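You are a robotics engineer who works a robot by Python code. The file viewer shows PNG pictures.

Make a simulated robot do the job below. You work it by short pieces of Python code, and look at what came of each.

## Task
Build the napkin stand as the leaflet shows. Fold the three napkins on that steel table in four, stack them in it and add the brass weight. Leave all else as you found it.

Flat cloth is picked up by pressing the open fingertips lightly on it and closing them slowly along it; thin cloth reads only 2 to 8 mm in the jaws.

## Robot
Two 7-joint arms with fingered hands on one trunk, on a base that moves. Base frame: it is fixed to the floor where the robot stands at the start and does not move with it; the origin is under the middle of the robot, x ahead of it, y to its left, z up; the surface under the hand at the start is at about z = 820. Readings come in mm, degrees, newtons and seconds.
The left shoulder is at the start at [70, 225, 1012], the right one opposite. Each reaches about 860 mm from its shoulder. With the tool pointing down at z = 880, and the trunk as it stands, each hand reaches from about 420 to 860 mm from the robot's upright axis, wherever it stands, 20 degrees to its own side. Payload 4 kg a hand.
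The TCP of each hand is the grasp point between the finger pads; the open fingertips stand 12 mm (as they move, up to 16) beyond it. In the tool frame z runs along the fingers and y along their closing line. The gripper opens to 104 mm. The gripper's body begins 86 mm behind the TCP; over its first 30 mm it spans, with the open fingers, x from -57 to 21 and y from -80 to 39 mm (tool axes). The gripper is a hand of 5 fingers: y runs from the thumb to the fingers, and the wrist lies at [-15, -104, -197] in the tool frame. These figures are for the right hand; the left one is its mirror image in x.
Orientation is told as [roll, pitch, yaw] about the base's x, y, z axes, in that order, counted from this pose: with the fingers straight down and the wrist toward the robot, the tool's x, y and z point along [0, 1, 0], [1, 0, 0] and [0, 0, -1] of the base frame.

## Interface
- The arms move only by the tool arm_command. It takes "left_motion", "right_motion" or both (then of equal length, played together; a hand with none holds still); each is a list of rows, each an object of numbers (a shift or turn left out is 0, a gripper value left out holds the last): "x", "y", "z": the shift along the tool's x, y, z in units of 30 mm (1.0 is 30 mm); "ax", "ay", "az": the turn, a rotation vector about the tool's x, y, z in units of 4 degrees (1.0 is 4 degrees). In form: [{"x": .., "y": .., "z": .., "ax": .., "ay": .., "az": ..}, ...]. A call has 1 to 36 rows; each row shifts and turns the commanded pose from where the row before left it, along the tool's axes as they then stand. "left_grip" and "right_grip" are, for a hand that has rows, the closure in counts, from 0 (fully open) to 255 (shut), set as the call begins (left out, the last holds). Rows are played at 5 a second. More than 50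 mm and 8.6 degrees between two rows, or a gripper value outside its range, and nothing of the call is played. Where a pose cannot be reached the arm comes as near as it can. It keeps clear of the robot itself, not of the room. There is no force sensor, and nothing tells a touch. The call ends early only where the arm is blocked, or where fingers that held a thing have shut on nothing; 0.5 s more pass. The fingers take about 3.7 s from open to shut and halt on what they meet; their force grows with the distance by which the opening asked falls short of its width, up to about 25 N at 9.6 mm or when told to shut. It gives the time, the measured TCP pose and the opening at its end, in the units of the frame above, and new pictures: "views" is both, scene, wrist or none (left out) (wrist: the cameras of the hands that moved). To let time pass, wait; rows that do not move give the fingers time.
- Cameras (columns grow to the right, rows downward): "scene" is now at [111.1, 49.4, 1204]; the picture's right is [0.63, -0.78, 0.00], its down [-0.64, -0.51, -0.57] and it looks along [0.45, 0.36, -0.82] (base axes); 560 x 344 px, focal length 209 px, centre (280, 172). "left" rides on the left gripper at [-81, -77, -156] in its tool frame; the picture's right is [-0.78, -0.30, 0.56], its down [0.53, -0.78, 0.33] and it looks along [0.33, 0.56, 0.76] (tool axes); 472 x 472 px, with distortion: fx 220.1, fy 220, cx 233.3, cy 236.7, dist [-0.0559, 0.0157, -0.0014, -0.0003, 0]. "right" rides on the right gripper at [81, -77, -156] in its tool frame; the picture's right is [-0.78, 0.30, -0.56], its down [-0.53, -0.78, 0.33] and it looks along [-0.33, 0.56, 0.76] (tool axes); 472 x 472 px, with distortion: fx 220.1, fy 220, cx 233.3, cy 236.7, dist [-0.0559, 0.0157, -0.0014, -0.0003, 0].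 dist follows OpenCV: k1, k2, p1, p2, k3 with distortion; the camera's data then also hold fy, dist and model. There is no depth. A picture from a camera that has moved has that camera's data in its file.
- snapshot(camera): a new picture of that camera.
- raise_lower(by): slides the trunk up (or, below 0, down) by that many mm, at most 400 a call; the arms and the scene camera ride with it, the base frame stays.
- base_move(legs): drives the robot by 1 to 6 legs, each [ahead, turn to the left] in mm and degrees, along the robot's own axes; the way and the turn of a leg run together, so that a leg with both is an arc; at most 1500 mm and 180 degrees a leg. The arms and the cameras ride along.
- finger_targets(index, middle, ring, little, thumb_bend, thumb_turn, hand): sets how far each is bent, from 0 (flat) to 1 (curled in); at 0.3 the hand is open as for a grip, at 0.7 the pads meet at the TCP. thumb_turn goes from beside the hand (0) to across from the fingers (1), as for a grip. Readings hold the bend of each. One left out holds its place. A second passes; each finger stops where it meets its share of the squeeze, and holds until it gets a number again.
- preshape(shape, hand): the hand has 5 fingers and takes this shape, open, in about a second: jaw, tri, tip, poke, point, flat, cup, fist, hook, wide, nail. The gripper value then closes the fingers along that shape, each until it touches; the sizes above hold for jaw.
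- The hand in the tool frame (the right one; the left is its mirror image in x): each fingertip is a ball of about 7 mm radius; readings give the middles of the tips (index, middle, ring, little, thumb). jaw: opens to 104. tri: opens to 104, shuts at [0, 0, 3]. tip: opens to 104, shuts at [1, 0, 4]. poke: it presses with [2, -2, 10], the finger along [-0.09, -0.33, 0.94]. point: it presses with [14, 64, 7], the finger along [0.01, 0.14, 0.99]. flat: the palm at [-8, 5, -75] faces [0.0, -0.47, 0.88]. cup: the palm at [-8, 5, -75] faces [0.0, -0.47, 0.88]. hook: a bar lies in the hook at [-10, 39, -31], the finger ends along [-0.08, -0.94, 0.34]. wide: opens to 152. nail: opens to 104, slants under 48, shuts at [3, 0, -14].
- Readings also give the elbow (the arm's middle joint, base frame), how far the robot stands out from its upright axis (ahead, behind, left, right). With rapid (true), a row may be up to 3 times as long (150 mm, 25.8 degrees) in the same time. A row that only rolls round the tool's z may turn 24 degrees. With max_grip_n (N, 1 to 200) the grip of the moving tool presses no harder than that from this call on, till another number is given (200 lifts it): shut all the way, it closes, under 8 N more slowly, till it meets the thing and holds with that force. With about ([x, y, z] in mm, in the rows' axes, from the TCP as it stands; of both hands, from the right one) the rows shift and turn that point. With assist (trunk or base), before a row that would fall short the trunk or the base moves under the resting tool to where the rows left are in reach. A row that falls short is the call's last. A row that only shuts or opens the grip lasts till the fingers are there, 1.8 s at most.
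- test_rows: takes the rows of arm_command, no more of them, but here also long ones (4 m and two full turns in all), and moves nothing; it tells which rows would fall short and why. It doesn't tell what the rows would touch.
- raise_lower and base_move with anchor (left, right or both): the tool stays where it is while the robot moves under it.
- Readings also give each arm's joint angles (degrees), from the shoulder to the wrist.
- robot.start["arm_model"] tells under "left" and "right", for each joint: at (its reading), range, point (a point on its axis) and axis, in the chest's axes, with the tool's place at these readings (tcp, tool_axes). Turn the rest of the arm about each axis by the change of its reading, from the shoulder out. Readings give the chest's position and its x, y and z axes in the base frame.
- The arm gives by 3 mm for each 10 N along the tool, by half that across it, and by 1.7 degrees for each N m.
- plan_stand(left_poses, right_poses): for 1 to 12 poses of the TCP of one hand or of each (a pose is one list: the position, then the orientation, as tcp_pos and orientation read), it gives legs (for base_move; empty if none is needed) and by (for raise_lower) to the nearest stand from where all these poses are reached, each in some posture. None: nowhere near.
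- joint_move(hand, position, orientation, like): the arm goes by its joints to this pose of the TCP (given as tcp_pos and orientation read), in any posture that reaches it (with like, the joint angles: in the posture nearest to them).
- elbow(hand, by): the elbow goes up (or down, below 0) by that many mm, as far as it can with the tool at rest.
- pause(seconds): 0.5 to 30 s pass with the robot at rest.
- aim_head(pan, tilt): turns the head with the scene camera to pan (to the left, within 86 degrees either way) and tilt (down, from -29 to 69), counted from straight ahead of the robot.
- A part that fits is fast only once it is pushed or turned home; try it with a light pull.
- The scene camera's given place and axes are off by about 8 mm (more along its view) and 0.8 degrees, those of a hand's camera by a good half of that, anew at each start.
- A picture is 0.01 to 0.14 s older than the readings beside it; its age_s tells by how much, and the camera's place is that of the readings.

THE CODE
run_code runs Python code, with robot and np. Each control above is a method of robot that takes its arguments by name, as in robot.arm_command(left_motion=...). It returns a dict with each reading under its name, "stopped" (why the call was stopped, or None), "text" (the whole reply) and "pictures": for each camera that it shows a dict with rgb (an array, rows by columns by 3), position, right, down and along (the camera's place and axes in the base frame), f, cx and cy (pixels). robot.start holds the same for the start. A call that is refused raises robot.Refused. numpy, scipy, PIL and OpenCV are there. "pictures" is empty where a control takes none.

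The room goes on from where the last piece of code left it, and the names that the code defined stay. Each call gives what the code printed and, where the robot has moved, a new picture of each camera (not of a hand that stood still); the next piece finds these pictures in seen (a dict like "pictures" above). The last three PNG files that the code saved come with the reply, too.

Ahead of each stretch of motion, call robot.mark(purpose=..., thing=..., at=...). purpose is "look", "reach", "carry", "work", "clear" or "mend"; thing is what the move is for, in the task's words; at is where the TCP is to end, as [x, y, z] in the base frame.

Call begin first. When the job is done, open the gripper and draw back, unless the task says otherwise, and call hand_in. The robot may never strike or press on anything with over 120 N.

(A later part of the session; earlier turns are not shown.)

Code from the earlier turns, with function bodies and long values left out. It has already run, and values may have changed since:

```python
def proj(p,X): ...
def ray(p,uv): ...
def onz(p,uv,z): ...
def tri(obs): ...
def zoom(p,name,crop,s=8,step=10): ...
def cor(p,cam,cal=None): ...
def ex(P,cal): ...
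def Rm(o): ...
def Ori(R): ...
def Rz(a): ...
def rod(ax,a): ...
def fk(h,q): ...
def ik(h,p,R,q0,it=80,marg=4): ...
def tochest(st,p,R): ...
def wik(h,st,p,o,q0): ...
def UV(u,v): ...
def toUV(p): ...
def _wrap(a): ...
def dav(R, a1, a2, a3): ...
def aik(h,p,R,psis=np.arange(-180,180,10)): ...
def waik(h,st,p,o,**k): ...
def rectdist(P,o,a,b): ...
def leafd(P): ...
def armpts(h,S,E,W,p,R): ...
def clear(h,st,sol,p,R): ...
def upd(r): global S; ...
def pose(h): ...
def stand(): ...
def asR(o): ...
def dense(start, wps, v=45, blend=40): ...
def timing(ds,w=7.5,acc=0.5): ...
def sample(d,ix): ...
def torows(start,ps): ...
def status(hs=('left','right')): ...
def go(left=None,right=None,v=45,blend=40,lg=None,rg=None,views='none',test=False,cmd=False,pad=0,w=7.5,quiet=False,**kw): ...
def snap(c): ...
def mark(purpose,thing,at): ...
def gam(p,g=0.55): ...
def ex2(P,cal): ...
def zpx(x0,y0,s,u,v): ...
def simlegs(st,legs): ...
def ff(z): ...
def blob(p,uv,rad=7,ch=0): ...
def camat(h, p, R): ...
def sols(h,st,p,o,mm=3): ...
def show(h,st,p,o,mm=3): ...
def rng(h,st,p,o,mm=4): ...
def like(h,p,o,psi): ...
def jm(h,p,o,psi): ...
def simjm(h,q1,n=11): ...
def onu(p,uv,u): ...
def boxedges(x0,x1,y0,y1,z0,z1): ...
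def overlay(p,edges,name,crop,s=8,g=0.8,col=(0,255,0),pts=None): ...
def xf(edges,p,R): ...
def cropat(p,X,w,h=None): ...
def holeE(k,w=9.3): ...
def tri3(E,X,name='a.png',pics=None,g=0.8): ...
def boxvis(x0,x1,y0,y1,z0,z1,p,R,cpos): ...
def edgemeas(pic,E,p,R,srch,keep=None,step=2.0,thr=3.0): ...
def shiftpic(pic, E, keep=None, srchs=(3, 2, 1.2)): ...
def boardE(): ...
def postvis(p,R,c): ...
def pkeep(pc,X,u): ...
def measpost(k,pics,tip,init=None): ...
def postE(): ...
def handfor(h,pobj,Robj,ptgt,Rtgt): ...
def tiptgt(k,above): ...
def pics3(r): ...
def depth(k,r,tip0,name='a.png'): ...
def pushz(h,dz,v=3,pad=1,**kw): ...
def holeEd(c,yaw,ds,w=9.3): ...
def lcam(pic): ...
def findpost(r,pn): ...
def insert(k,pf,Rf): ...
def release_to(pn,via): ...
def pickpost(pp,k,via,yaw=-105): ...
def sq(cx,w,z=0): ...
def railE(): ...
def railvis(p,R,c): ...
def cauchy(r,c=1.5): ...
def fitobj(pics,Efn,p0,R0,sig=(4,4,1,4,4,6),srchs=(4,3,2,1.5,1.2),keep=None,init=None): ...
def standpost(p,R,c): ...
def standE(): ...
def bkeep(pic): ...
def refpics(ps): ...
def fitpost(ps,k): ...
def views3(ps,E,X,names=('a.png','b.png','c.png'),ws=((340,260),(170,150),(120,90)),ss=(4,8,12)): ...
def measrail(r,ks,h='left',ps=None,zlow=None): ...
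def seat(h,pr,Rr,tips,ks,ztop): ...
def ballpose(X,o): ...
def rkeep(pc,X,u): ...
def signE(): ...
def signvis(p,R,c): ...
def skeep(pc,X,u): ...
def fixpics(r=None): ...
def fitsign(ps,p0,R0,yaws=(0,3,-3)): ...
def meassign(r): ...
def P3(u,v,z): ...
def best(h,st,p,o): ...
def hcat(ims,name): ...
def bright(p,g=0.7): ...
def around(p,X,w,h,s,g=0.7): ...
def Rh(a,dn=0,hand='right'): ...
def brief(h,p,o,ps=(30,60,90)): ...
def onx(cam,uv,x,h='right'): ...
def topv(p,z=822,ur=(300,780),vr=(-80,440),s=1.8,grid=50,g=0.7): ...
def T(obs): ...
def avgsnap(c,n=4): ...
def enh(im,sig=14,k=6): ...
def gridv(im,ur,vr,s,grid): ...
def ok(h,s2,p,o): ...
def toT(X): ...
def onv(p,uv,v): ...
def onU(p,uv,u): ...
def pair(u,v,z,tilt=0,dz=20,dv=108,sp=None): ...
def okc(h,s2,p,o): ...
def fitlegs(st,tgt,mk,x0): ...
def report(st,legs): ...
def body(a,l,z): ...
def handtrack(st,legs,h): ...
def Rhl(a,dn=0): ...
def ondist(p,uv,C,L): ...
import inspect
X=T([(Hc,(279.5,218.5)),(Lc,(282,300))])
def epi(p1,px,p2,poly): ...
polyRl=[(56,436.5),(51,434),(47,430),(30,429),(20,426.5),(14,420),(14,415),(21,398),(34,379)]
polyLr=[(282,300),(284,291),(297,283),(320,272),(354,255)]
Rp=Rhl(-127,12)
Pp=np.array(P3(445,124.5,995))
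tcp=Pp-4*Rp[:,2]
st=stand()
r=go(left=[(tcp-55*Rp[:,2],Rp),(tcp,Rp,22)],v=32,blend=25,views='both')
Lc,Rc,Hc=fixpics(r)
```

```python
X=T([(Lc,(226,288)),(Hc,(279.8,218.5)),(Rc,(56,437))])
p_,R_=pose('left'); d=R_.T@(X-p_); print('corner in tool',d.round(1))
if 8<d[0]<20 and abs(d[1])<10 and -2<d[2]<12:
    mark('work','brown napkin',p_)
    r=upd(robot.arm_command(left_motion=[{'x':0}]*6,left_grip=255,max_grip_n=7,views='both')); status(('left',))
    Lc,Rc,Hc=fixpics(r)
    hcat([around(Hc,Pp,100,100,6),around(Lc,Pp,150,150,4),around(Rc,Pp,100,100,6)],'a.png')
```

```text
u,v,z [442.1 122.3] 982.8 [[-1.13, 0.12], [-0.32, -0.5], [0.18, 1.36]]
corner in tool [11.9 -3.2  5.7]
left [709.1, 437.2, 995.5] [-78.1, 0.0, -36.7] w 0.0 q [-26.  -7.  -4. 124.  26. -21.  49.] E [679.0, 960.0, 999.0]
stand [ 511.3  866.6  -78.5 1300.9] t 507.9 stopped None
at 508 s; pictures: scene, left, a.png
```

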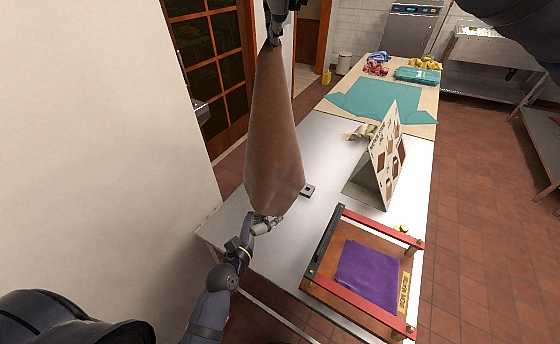

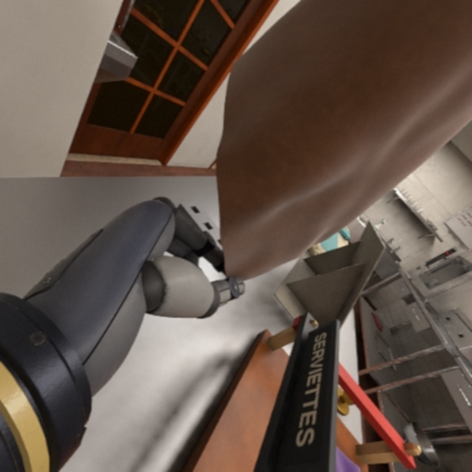

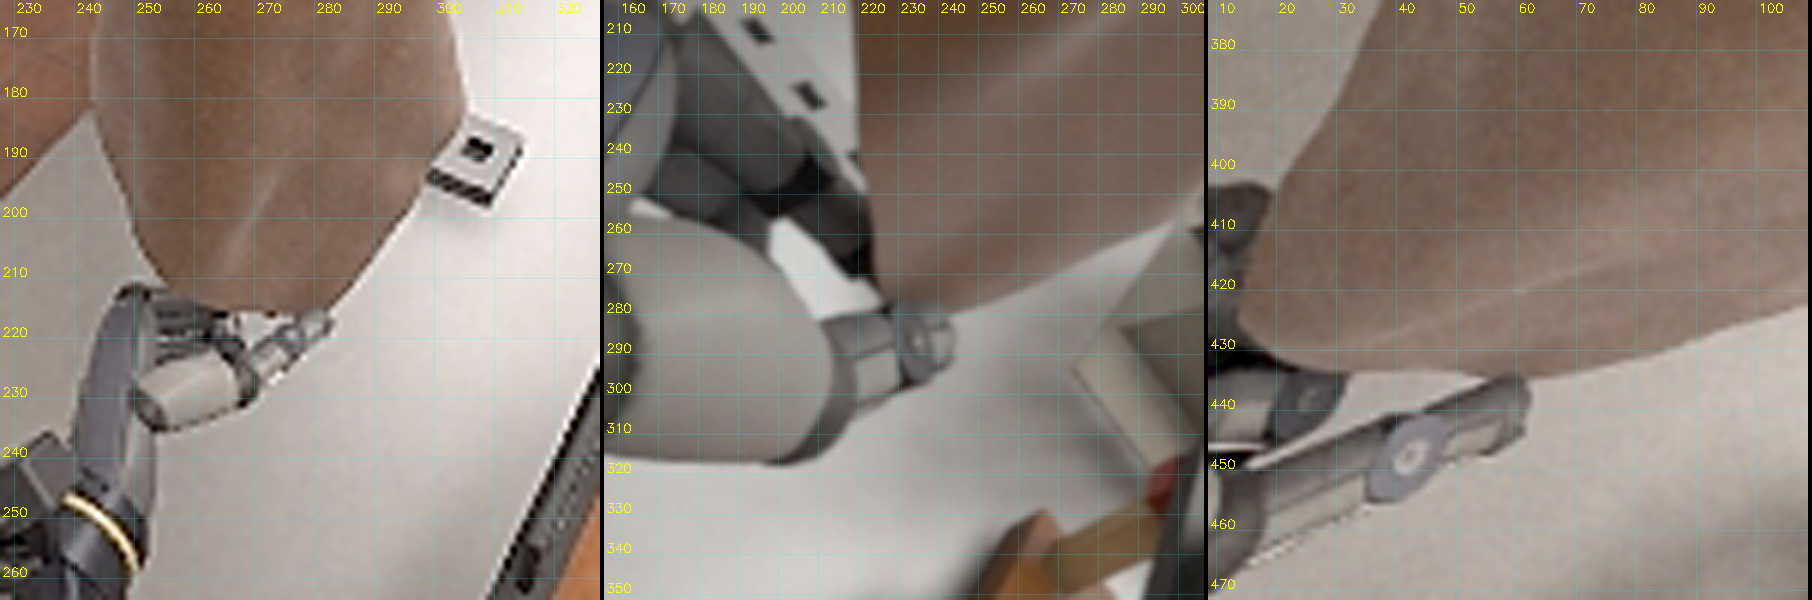

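```python
L_=[(P3(575,68,1070),Rhl(-137,35)),(P3(682,57,1165),Rhl(-135,58))]
R_=[(P3(460,330,1372),[0,-25,-64]),(P3(450,420,1230),[0,-22,-62])]
mark('work','brown napkin',L_[-1][0])
r=go(left=L_,right=R_,v=30,blend=70,views='both',pad=3)
if r:
    Lc,Rc,Hc=fixpics(r)
    hcat([zoom(bright(Hc,0.7),None,(130,20,430,300),3,20),zoom(bright(Lc,0.7),None,(0,0,472,472),1.7,40)],'a.png')
```

```text
left [950.0, 481.4, 1164.6] [-31.8, -0.1, -45.3] w 0.0 q [  1.  60.  22. 132.  57. -84.  71.] E [1034.0, 879.0, 1143.0]
right [689.4, 139.3, 1229.4] [-0.1, -22.0, -62.0] w 0.0 q [ 93.  12. -81.  66.  48. -55.  49.] E [324.0, 424.0, 1322.0]
stand [ 511.5  866.5  -78.5 1301.4] t 511.4 stopped None
  err left [ 0.8 -1.1 -0.4] [ 0.1 -0.2 -0.3]
  err right [ 0.5  0.  -0.6] [-0.   0.1 -0. ]
at 512 s; pictures: scene, right, left, a.png
```

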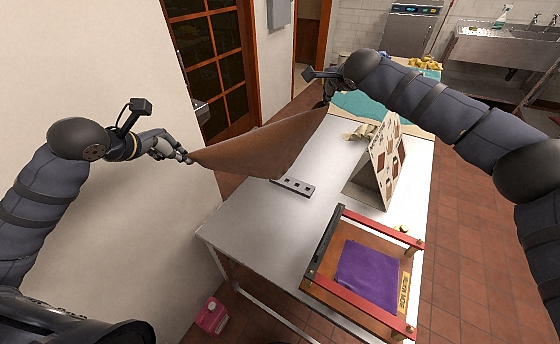

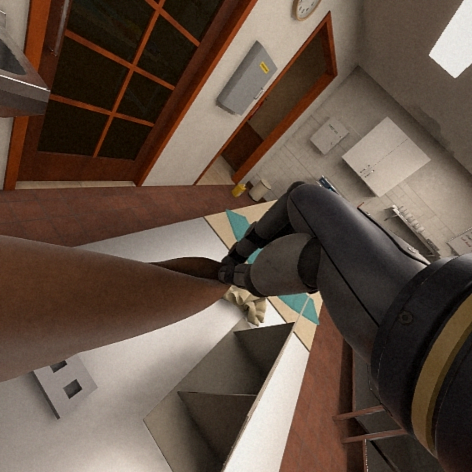

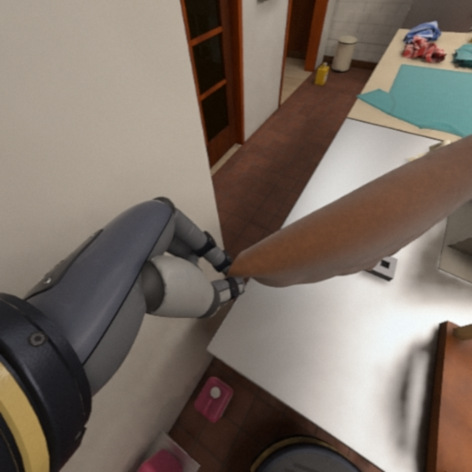

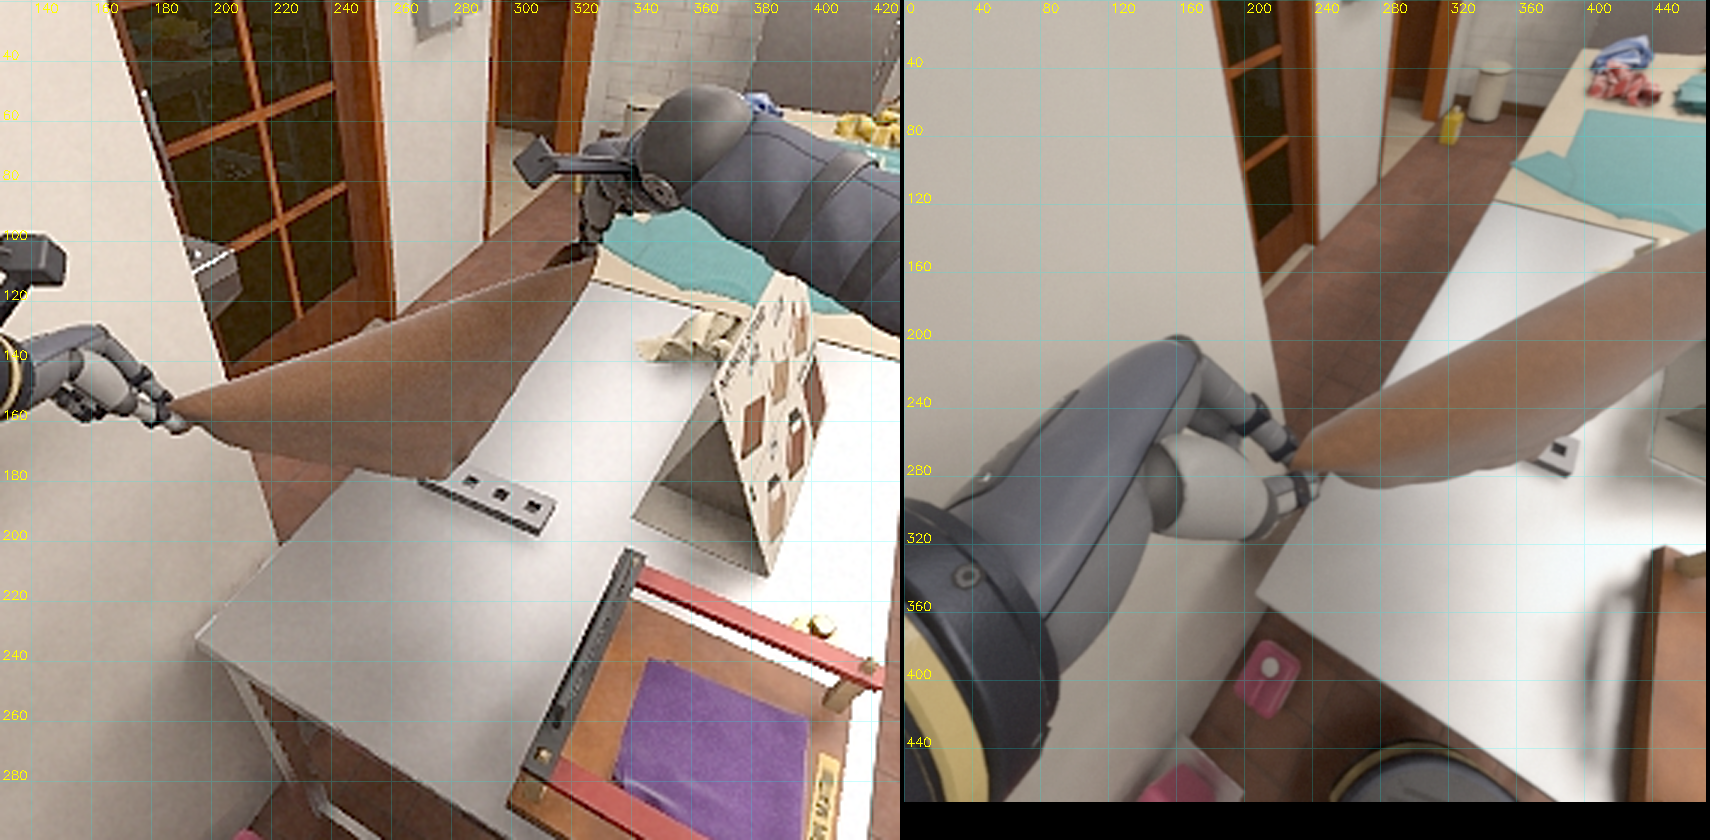

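```python
pL=pose('left')[0]; pR=pose('right')[0]
def onplane(p,px,a,b):
    n=np.cross(b-a,[0,0,1.]); n/=np.linalg.norm(n)
    r_=ray(p,px) if False else None
    return n
def onpl(p,px,a,b,off=0):
    n=np.cross(b-a,[0,0,1.]); n/=np.linalg.norm(n)
    d=ray(p,*px) if 'u,v' in str(inspect.signature(ray)).replace(' ','') else ray(p,px)
    d=np.array(d[-1] if isinstance(d,tuple) else d).ravel()
    t=((a-p['position'])@n+off)/(d@n); return p['position']+t*d
for px in [(278,178),(268,179),(245,175),(215,169),(290,163),(305,143),(320,120),(255,128)]:
    print(px,np.round(toT(onpl(Hc,px,pL,pR))))
Ha=cor(avgsnap('scene',6),'scene')
hcat([zoom(bright(Ha,0.6),None,(170,90,340,200),8,10)],'a.png')
hcat([zoom(bright(Rc,0.6),None,(0,200,280,420),4,20),zoom(bright(Lc,0.6),None,(200,120,472,320),3,20)],'b.png')
```

```text
(278, 178) [540. 281. 960.]
(268, 179) [561. 247. 974.]
(245, 175) [ 605.  180. 1032.]
(215, 169) [ 650.  109. 1098.]
(290, 163) [ 513.  322. 1014.]
(305, 143) [ 483.  370. 1083.]
(320, 120) [ 456.  412. 1159.]
(255, 128) [ 577.  222. 1196.]
at 512 s; pictures: a.png, b.png
```

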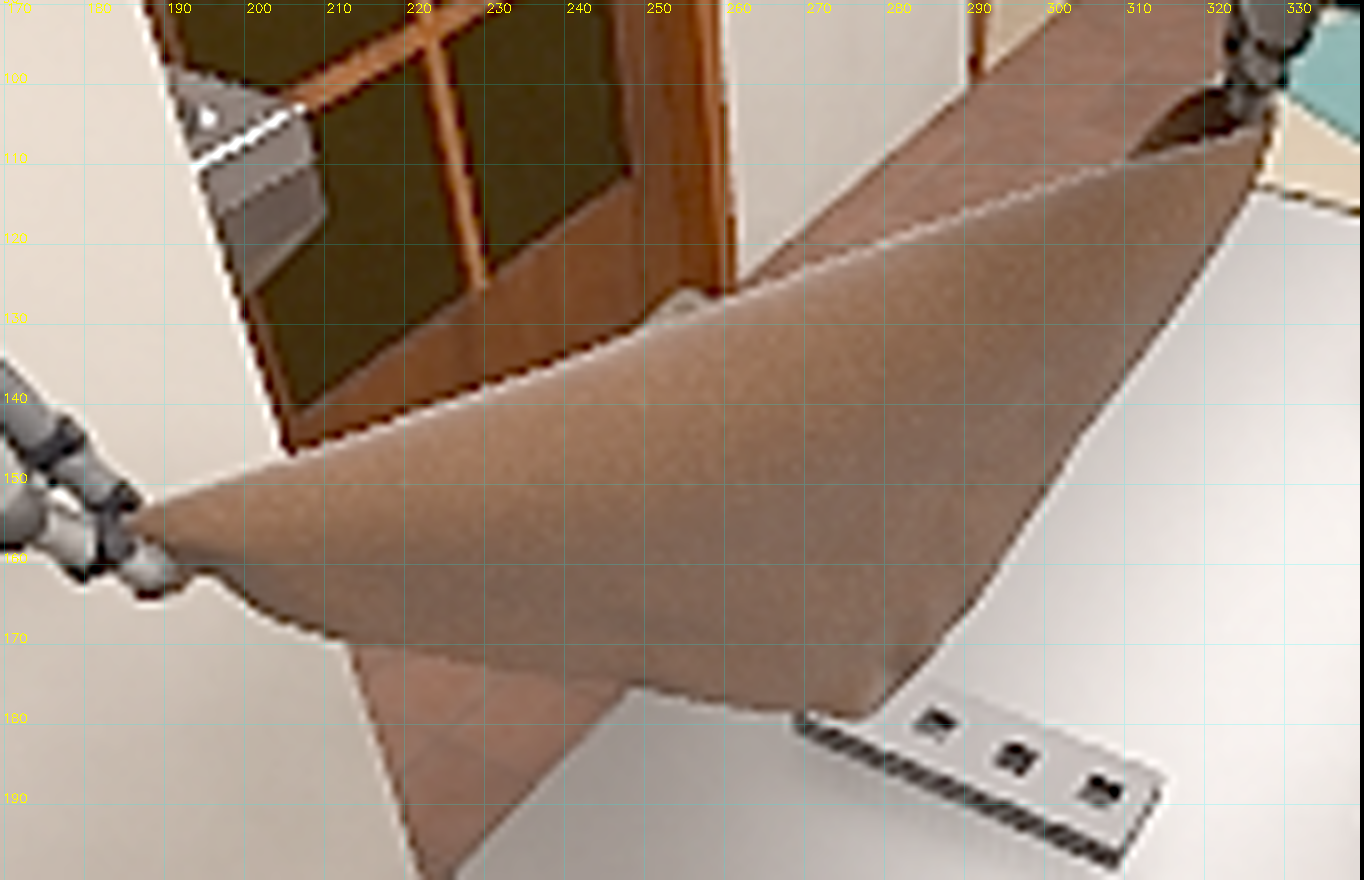

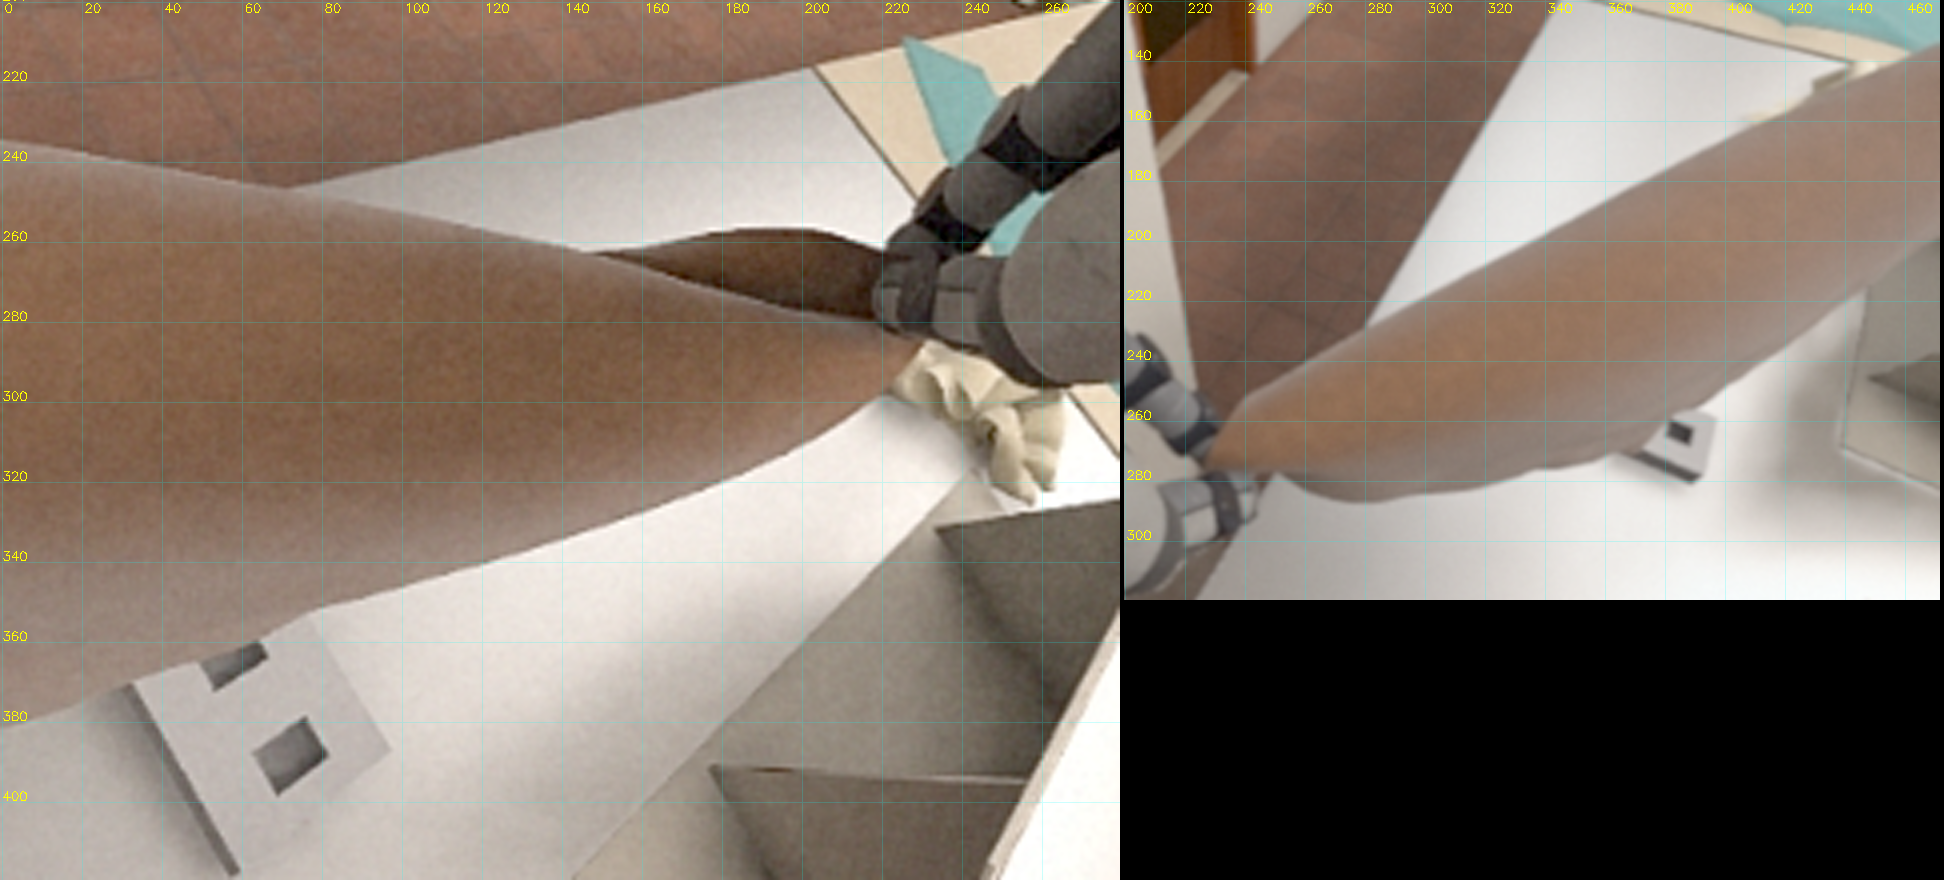

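```python
L_=[(P3(755,235,1115),Rhl(-145,72)),(P3(757,200,1062),Rhl(-148,72),24),(P3(757,110,985),Rhl(-150,72),24),(P3(752,35,900),Rhl(-150,72),24),(P3(742,0,852),Rhl(-150,72),24)]
R_=[(P3(392,455,1135),[0,-18,-62]),(P3(390,415,1085),[0,-15,-62],24),(P3(386,325,1020),[0,-12,-62],24),(P3(385,245,975),[0,-10,-62],24),(P3(385,200,955),[0,-10,-62],24)]
st=stand()
for a,b in zip(L_,R_): print(round(np.linalg.norm(np.array(a[0])-b[0])),best('left',st,a[0],a[1]),'|',best('right',st,b[0],b[1]))
go(left=L_,right=R_,v=34,blend=45,test=True,cmd=True)
```

```text
425 d=491 -20:0 0:0 20:0 40:0 60:0 80:0 100:0 120:0 | d=561 -10 10 30 50 70 90 110 130
426 d=473 -20:-2 0:-2 20:-2 40:-2 60:-2 80:-2 100:-2 | d=536 -10 10 30 50 70 90 110 130
430 d=430 -20:-2 0:-2 20:-2 40:-2 60:-2 80:-2 100:-2 | d=478 -10 10 30 50 70 90 110 130
429 d=421 -20:2 0:2 20:2 40:2 60:2 80:2 100:2 120:-2 | d=436 -10 10 30 50 70 90 110 130
422 d=427 -20:12 0:12 20:12 40:12 60:12 80:12 100:12 120:5 | d=414 -10 10 30 50 70 90 110 130
rows 22 TEST: every row is in reach
left fingertips at the last pose, as now bent (base frame): [[1017.0, 526.0, 849.0], [1037.0, 548.0, 906.0], [1051.0, 559.0, 907.0], [1062.0, 566.0, 908.0], [1011.0, 538.0, 849.0]]
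right fingertips at the last pose, as now bent (base frame): [[644.0, 361.0, 952.0], [627.0, 371.0, 1013.0], [611.0, 366.0, 1020.0], [599.0, 362.0, 1025.0], [637.0, 368.0, 951.0]]
at 512 s; pictures: scene
```

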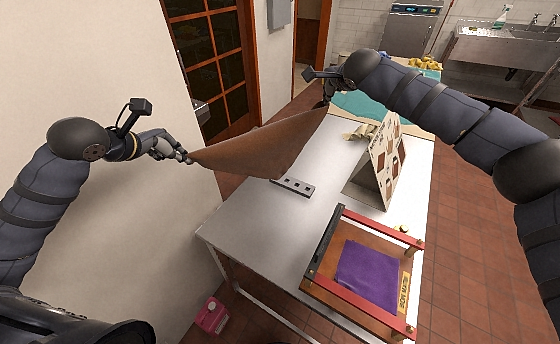

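```python
L_=[(P3(738,222,1115),Rhl(-143,76)),(P3(740,187,1062),Rhl(-146,78),24),(P3(740,100,985),Rhl(-148,78),24),(P3(738,28,900),Rhl(-148,78),24),(P3(730,-4,852),Rhl(-148,76),24)]
R_=[(P3(392,468,1135),[0,-18,-62]),(P3(390,428,1085),[0,-15,-62],24),(P3(386,338,1020),[0,-12,-64],24),(P3(385,262,975),[0,-10,-66],24),(P3(385,218,955),[0,-10,-68],24)]
for a,b in zip(L_,R_): print(round(np.linalg.norm(np.array(a[0])-b[0])),best('left',st,a[0],a[1]))
mark('work','brown napkin',L_[-1][0])
r=go(left=L_,right=R_,v=34,blend=45,cmd=True,views='both')
if r:
    Lc,Rc,Hc=fixpics(r)
    hcat([topv(Hc,822,(330,800),(-80,440),1.6),topv(Lc,822,(330,800),(-80,440),1.6)],'a.png')
```

```text
425 d=470 -20:19 0:19 20:19 40:19 60:19 80:8 100:8 120:19
426 d=449 -20:18 0:18 20:18 40:18 60:18 80:5 100:0
428 d=403 -20:18 0:18 20:18 40:18 60:18 80:16 100:-3
430 d=395 -20:20 0:20 20:20 40:20 60:20 80:20 100:14 120:-3
423 d=407 -20:27 0:27 20:27 40:27 60:27 80:27 100:27 120:3
left [1003.4, 538.3, 852.6] [-13.8, 0.1, -58.0] w 0.0 q [-24.  67.  -9. 108.  28. -34.  66.] E [1035.0, 939.0, 1173.0]
right [638.5, 346.7, 955.5] [-0.1, -9.9, -67.8] w 0.0 q [ 66.  21. -93. 104.  18. -75.  83.] E [265.0, 452.0, 1171.0]
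stand [ 511.5  866.6  -78.5 1300.8] t 517.0 stopped None
  err left [ 1.4 -1.1  0.6] [ 0.2 -0.1 -0. ]
  err right [-1.8  0.9  0.5] [0.1 0.1 0.2]
at 517 s; pictures: scene, right, left, a.png
```

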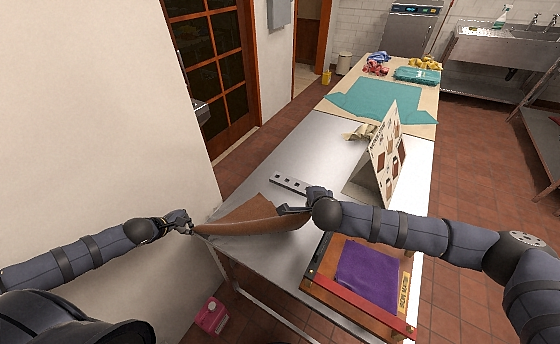

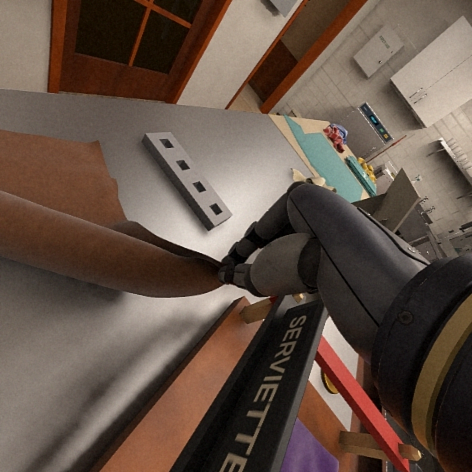

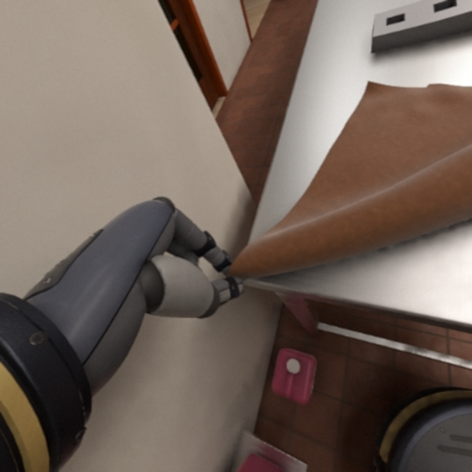

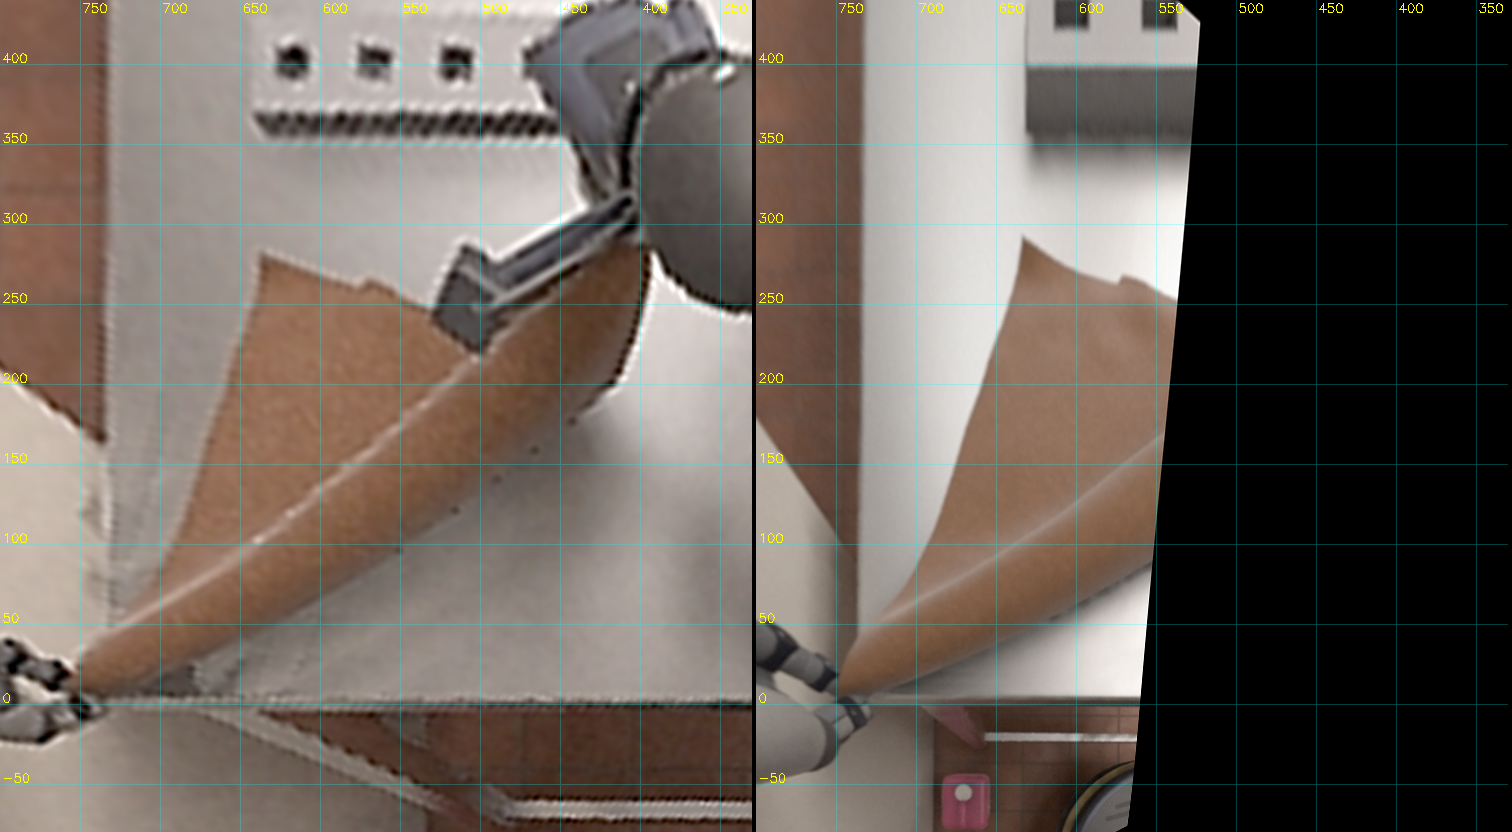

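```python
La=cor(avgsnap('left',6),'left'); La['cx']-=0.65; La['cy']-=0.3
Ra=cor(avgsnap('right',8),'right'); Ra['cx']+=0.1; Ra['cy']-=0.28
Ha=cor(avgsnap('scene',6),'scene'); Ha['cx']-=0.07; Ha['cy']-=0.6
hcat([zoom(bright(La,0.7),None,(342,60,472,190),7,10),zoom(bright(Ra,0.55),None,(30,120,190,250),7,10)],'a.png')
hcat([zoom(bright(Ha,0.7),None,(215,180,315,245),12,10)],'b.png')
```

```text
at 517 s; pictures: b.png
```

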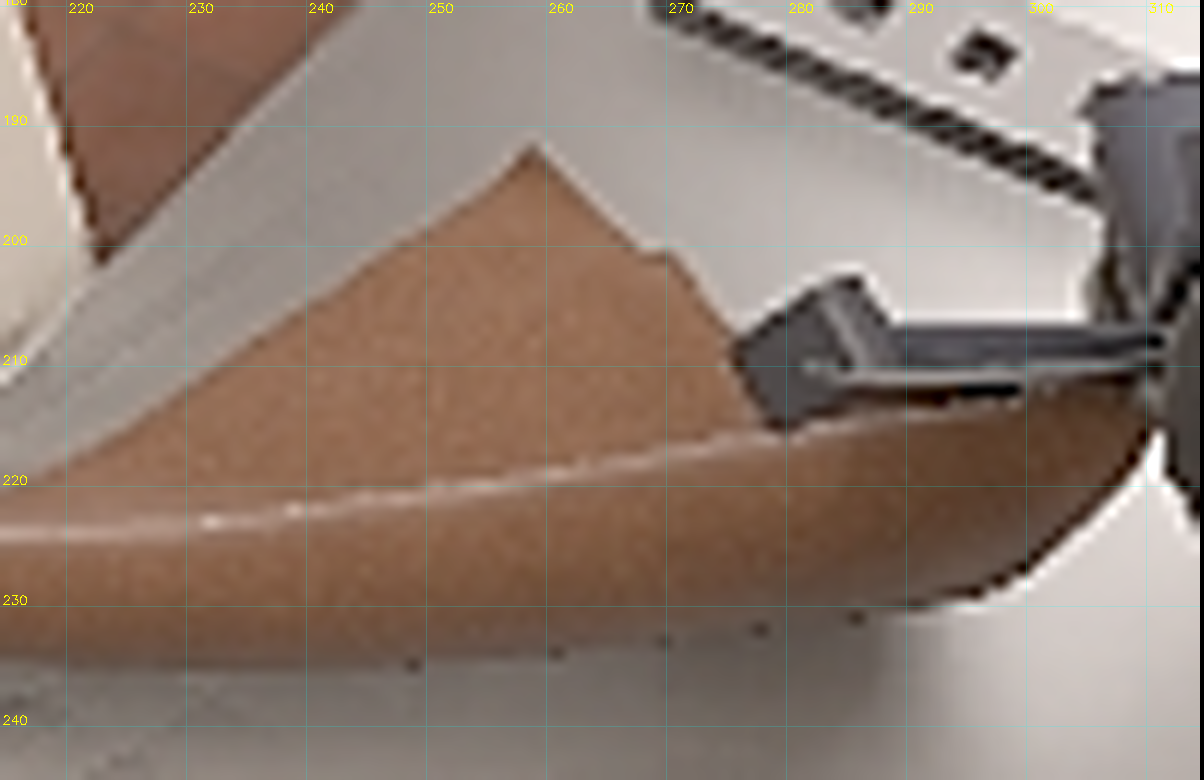

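View a.png

```text
The path a.png is not an absolute path, it should start with `/`. Maybe you meant /a.png?
```

```python
import os; print(os.getcwd())
hcat([zoom(bright(La,0.7),None,(342,60,472,190),7,10),zoom(bright(Ra,0.55),None,(30,120,190,250),7,10)],'c.png')
hcat([enh(zoom(bright(La,0.7),None,(300,60,472,230),5,1000),25,8),enh(zoom(bright(Ra,0.55),None,(0,110,190,280),5,1000),25,8)],'d.png')
```

```text
/workdir/runs/start0
at 517 s; pictures: d.png
```

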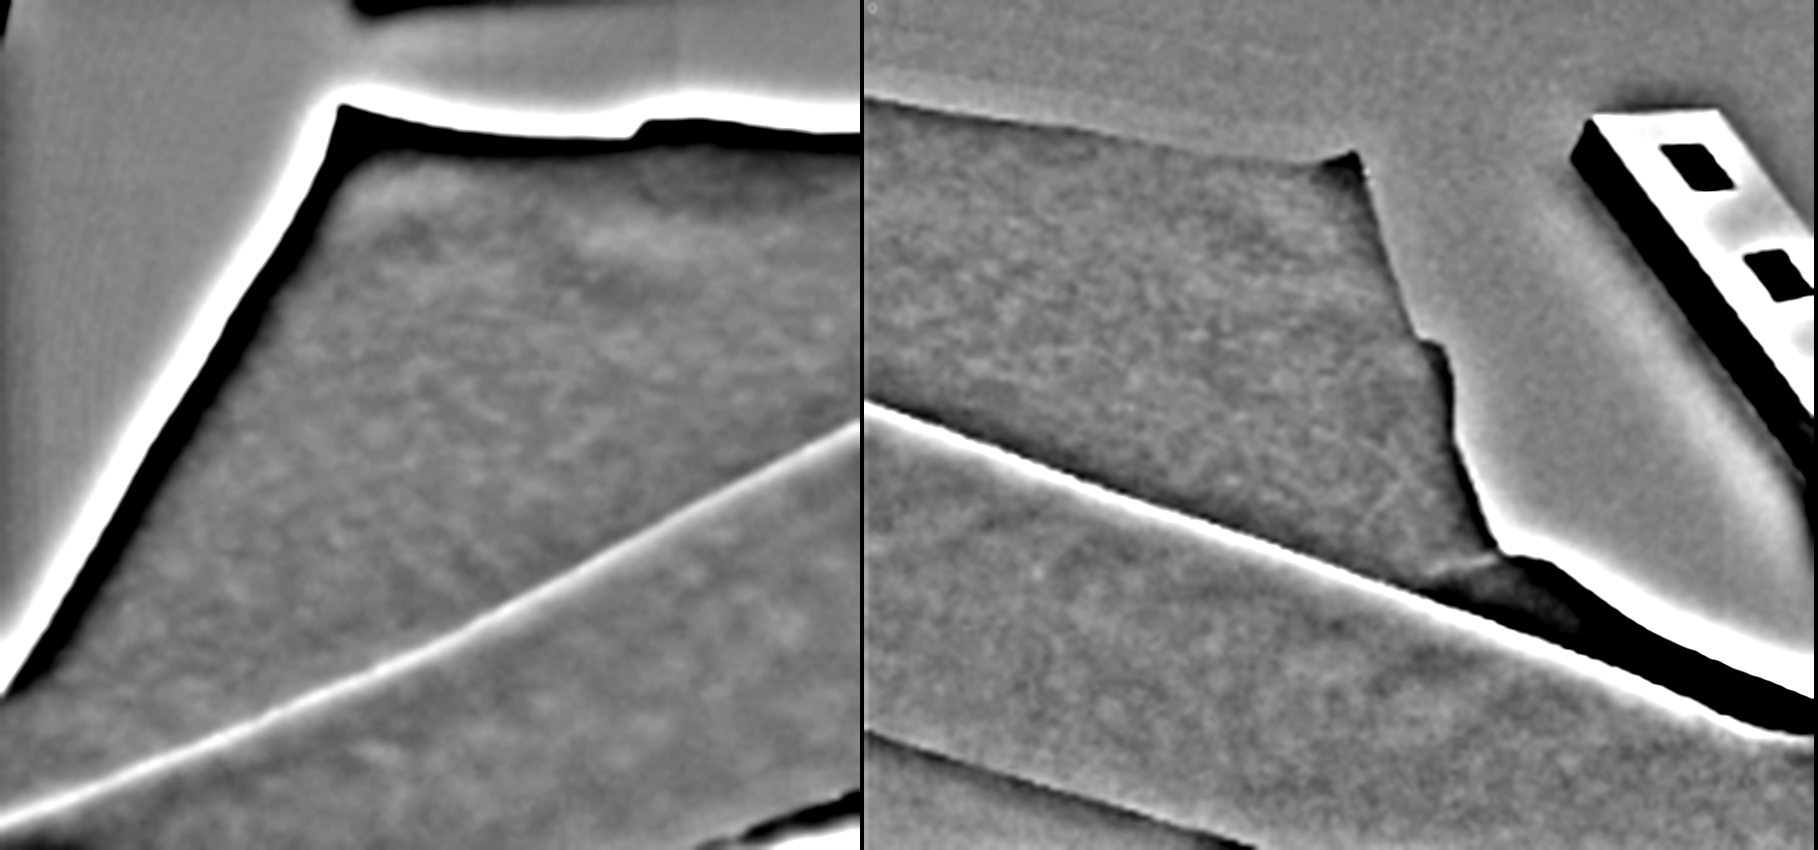

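```python
hcat([zoom(bright(La,0.7),None,(342,60,472,190),6,10),zoom(bright(Ra,0.55),None,(30,120,190,250),6,10)],'c.png')
S1=T([(La,(367.8,80.3)),(Ra,(98.6,139.8)),(Ha,(258.8,191.4))])
S2=T([(La,(428.5,84)),(Ra,(116,178.5)),(Ha,(270,200.3))])
S3=T([(La,(425.5,87)),(Ra,(110.5,177)),(Ha,(268,200.3))])
```

```text
u,v,z [633.9 277.4] 830.8 [[0.43, 0.54], [-0.16, -0.01], [-0.03, -0.22]]
u,v,z [571.2 267.6] 821.4 [[0.28, 0.44], [-0.69, 0.17], [0.12, -0.32]]
u,v,z [575.5 260.9] 823.5 [[-0.38, -0.01], [-0.83, -0.66], [0.37, 0.09]]
at 517 s; pictures: c.png
```

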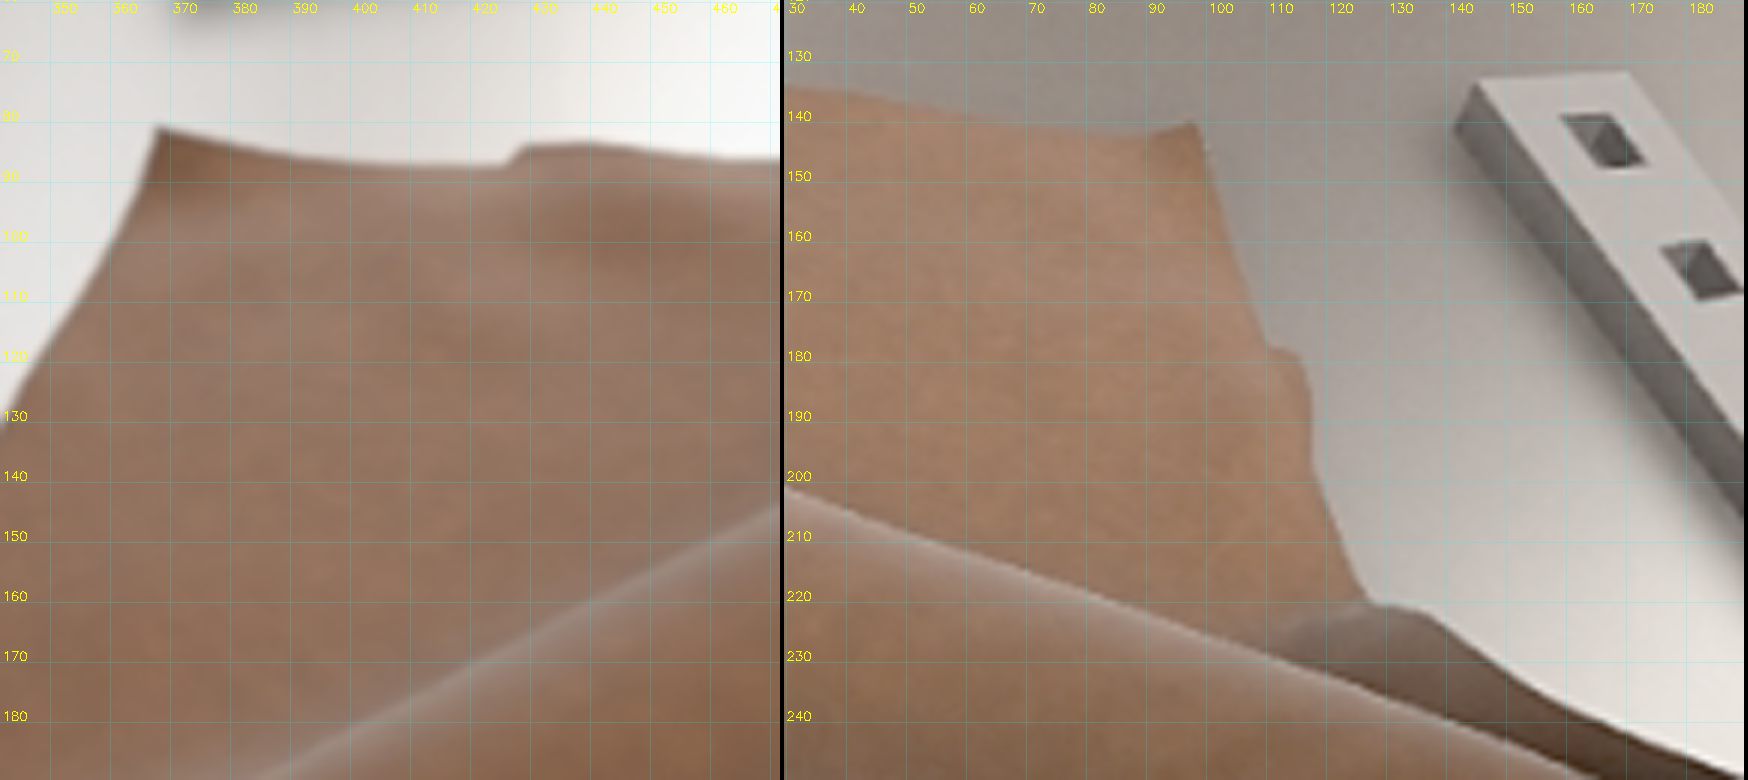

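```python
tgt=P3(630,271,868)
mark('reach','brown napkin',P3(631,272,833.5))
r=go(left=[(P3(733,-8,864),Rhl(-148,76),4),(P3(722,20,925),[-8,0,-60],26),(P3(650,220,925),[0,0,-63]),(tgt,[0,0,-63],25)],v=42,blend=35,lg=185,cmd=True,views='both')
Lc,Rc,Hc=fixpics(r)
La=cor(avgsnap('left',6),'left'); La['cx']-=0.65; La['cy']-=0.3
z1=around(La,P3(600,255,822),170,170,5)
hcat([z1,enh(z1,25,8)],'a.png')
hcat([topv(Hc,822,(330,800),(-80,440),1.5),topv(La,822,(480,700),(130,340),3.6,grid=20)],'b.png')
```

```text
left [880.6, 272.1, 867.6] [0.2, -0.1, -62.9] w 30.0 q [ 37.  25. -40.  74.  14. -65.  47.] E [910.0, 676.0, 1068.0]
stand [ 511.4  866.6  -78.5 1300.8] t 520.7 stopped None
  err left [ 0.4 -1.2 -0.4] [ 0.  -0.2  0.1]
at 521 s; pictures: scene, left, a.png, b.png
```

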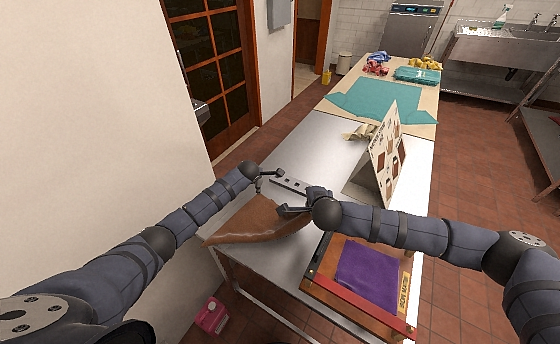

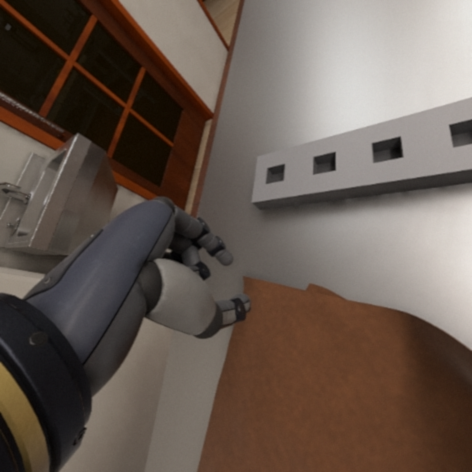

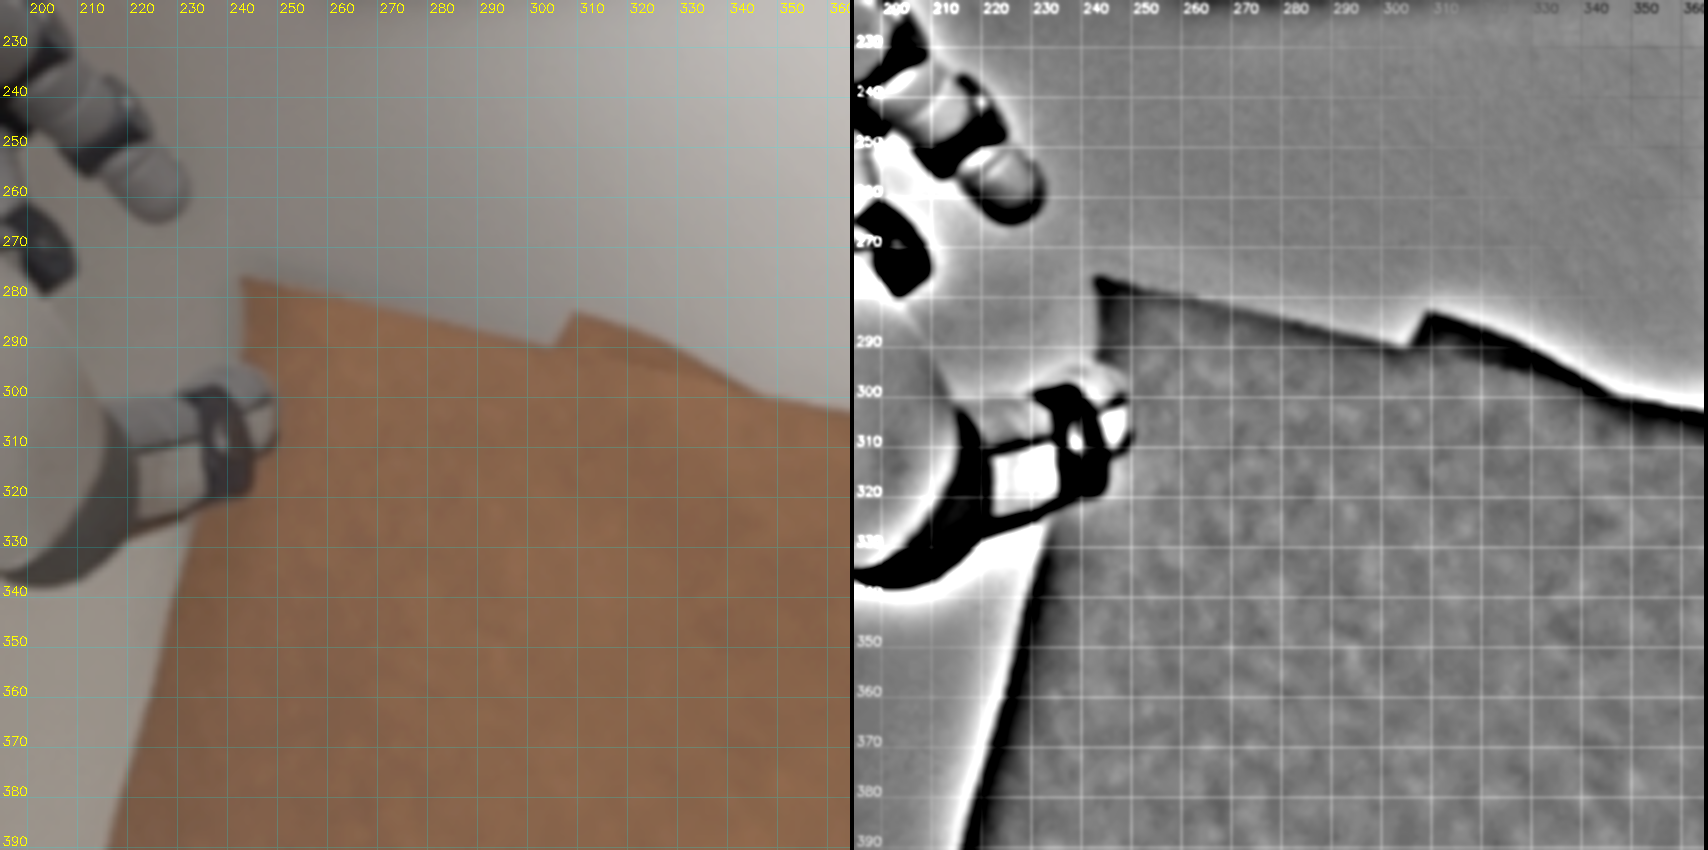

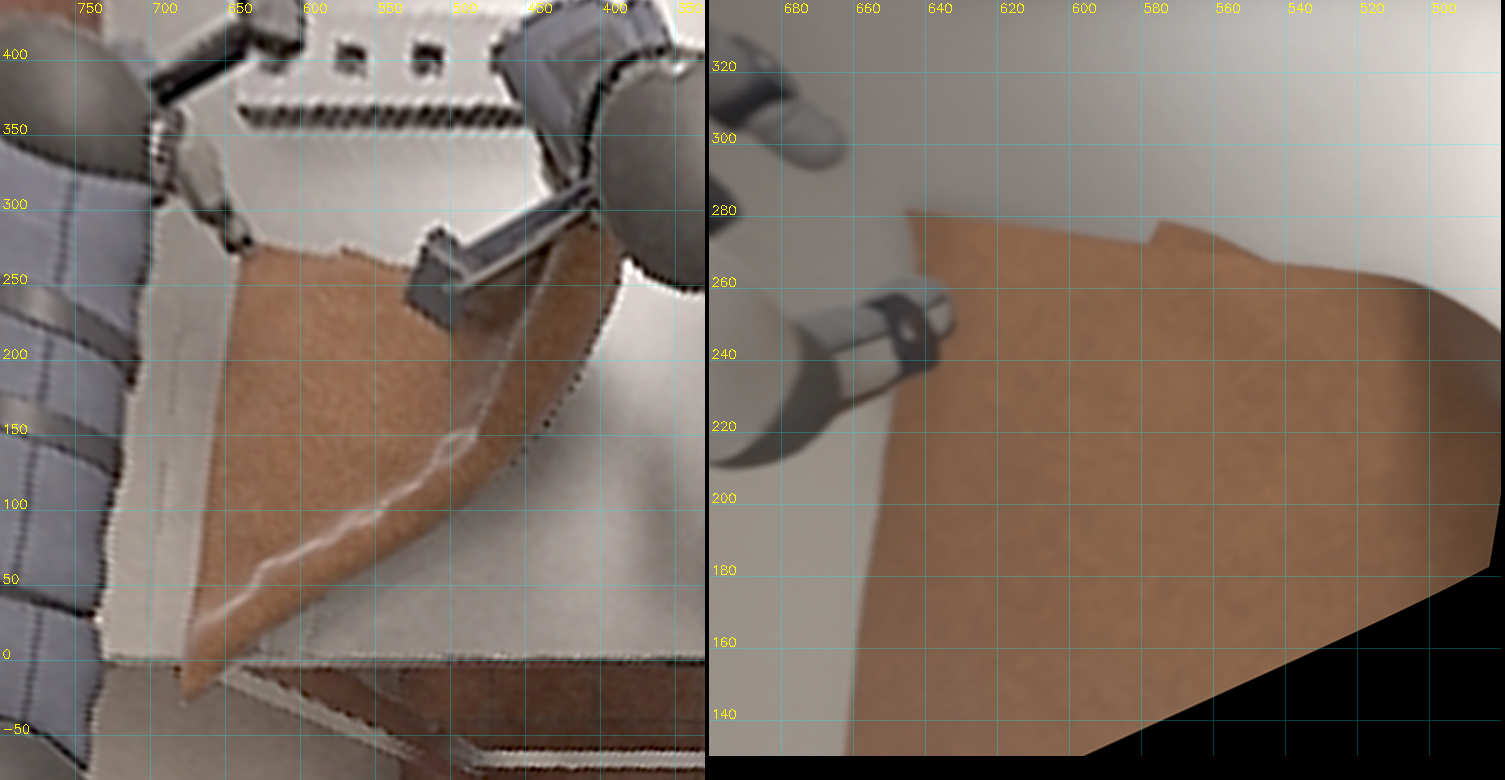

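```python
Ra=cor(avgsnap('right',8),'right'); Ra['cx']+=0.1; Ra['cy']-=0.28
hcat([around(Ra,P3(640,277,830),70,70,12,0.55)],'a.png')
print(proj(Ra,P3(640,277,830)))
for z in (822,826,830,834): print(z,np.round(toT(onz(La,(242.5,275.6),z)),1),proj(Ra,onz(La,(242.5,275.6),z)).round(1))
```

```text
[[ 95.61 136.99]]
Traceback (most recent call last):
  File "code177", line 4, in <module>
    for z in (822,826,830,834): print(z,np.round(toT(onz(La,(242.5,275.6),z)),1),proj(Ra,onz(La,(242.5,275.6),z)).round(1))
                                                 ~~~^^^^^^^^^^^^^^^^^^^^^^^^^
  File "code133", line 1, in toT
    def toT(X): return np.r_[toUV(X[:2]),X[2]]
                                         ~^^^
IndexError: index 2 is out of bounds for axis 0 with size 1
at 521 s; pictures: a.png
```

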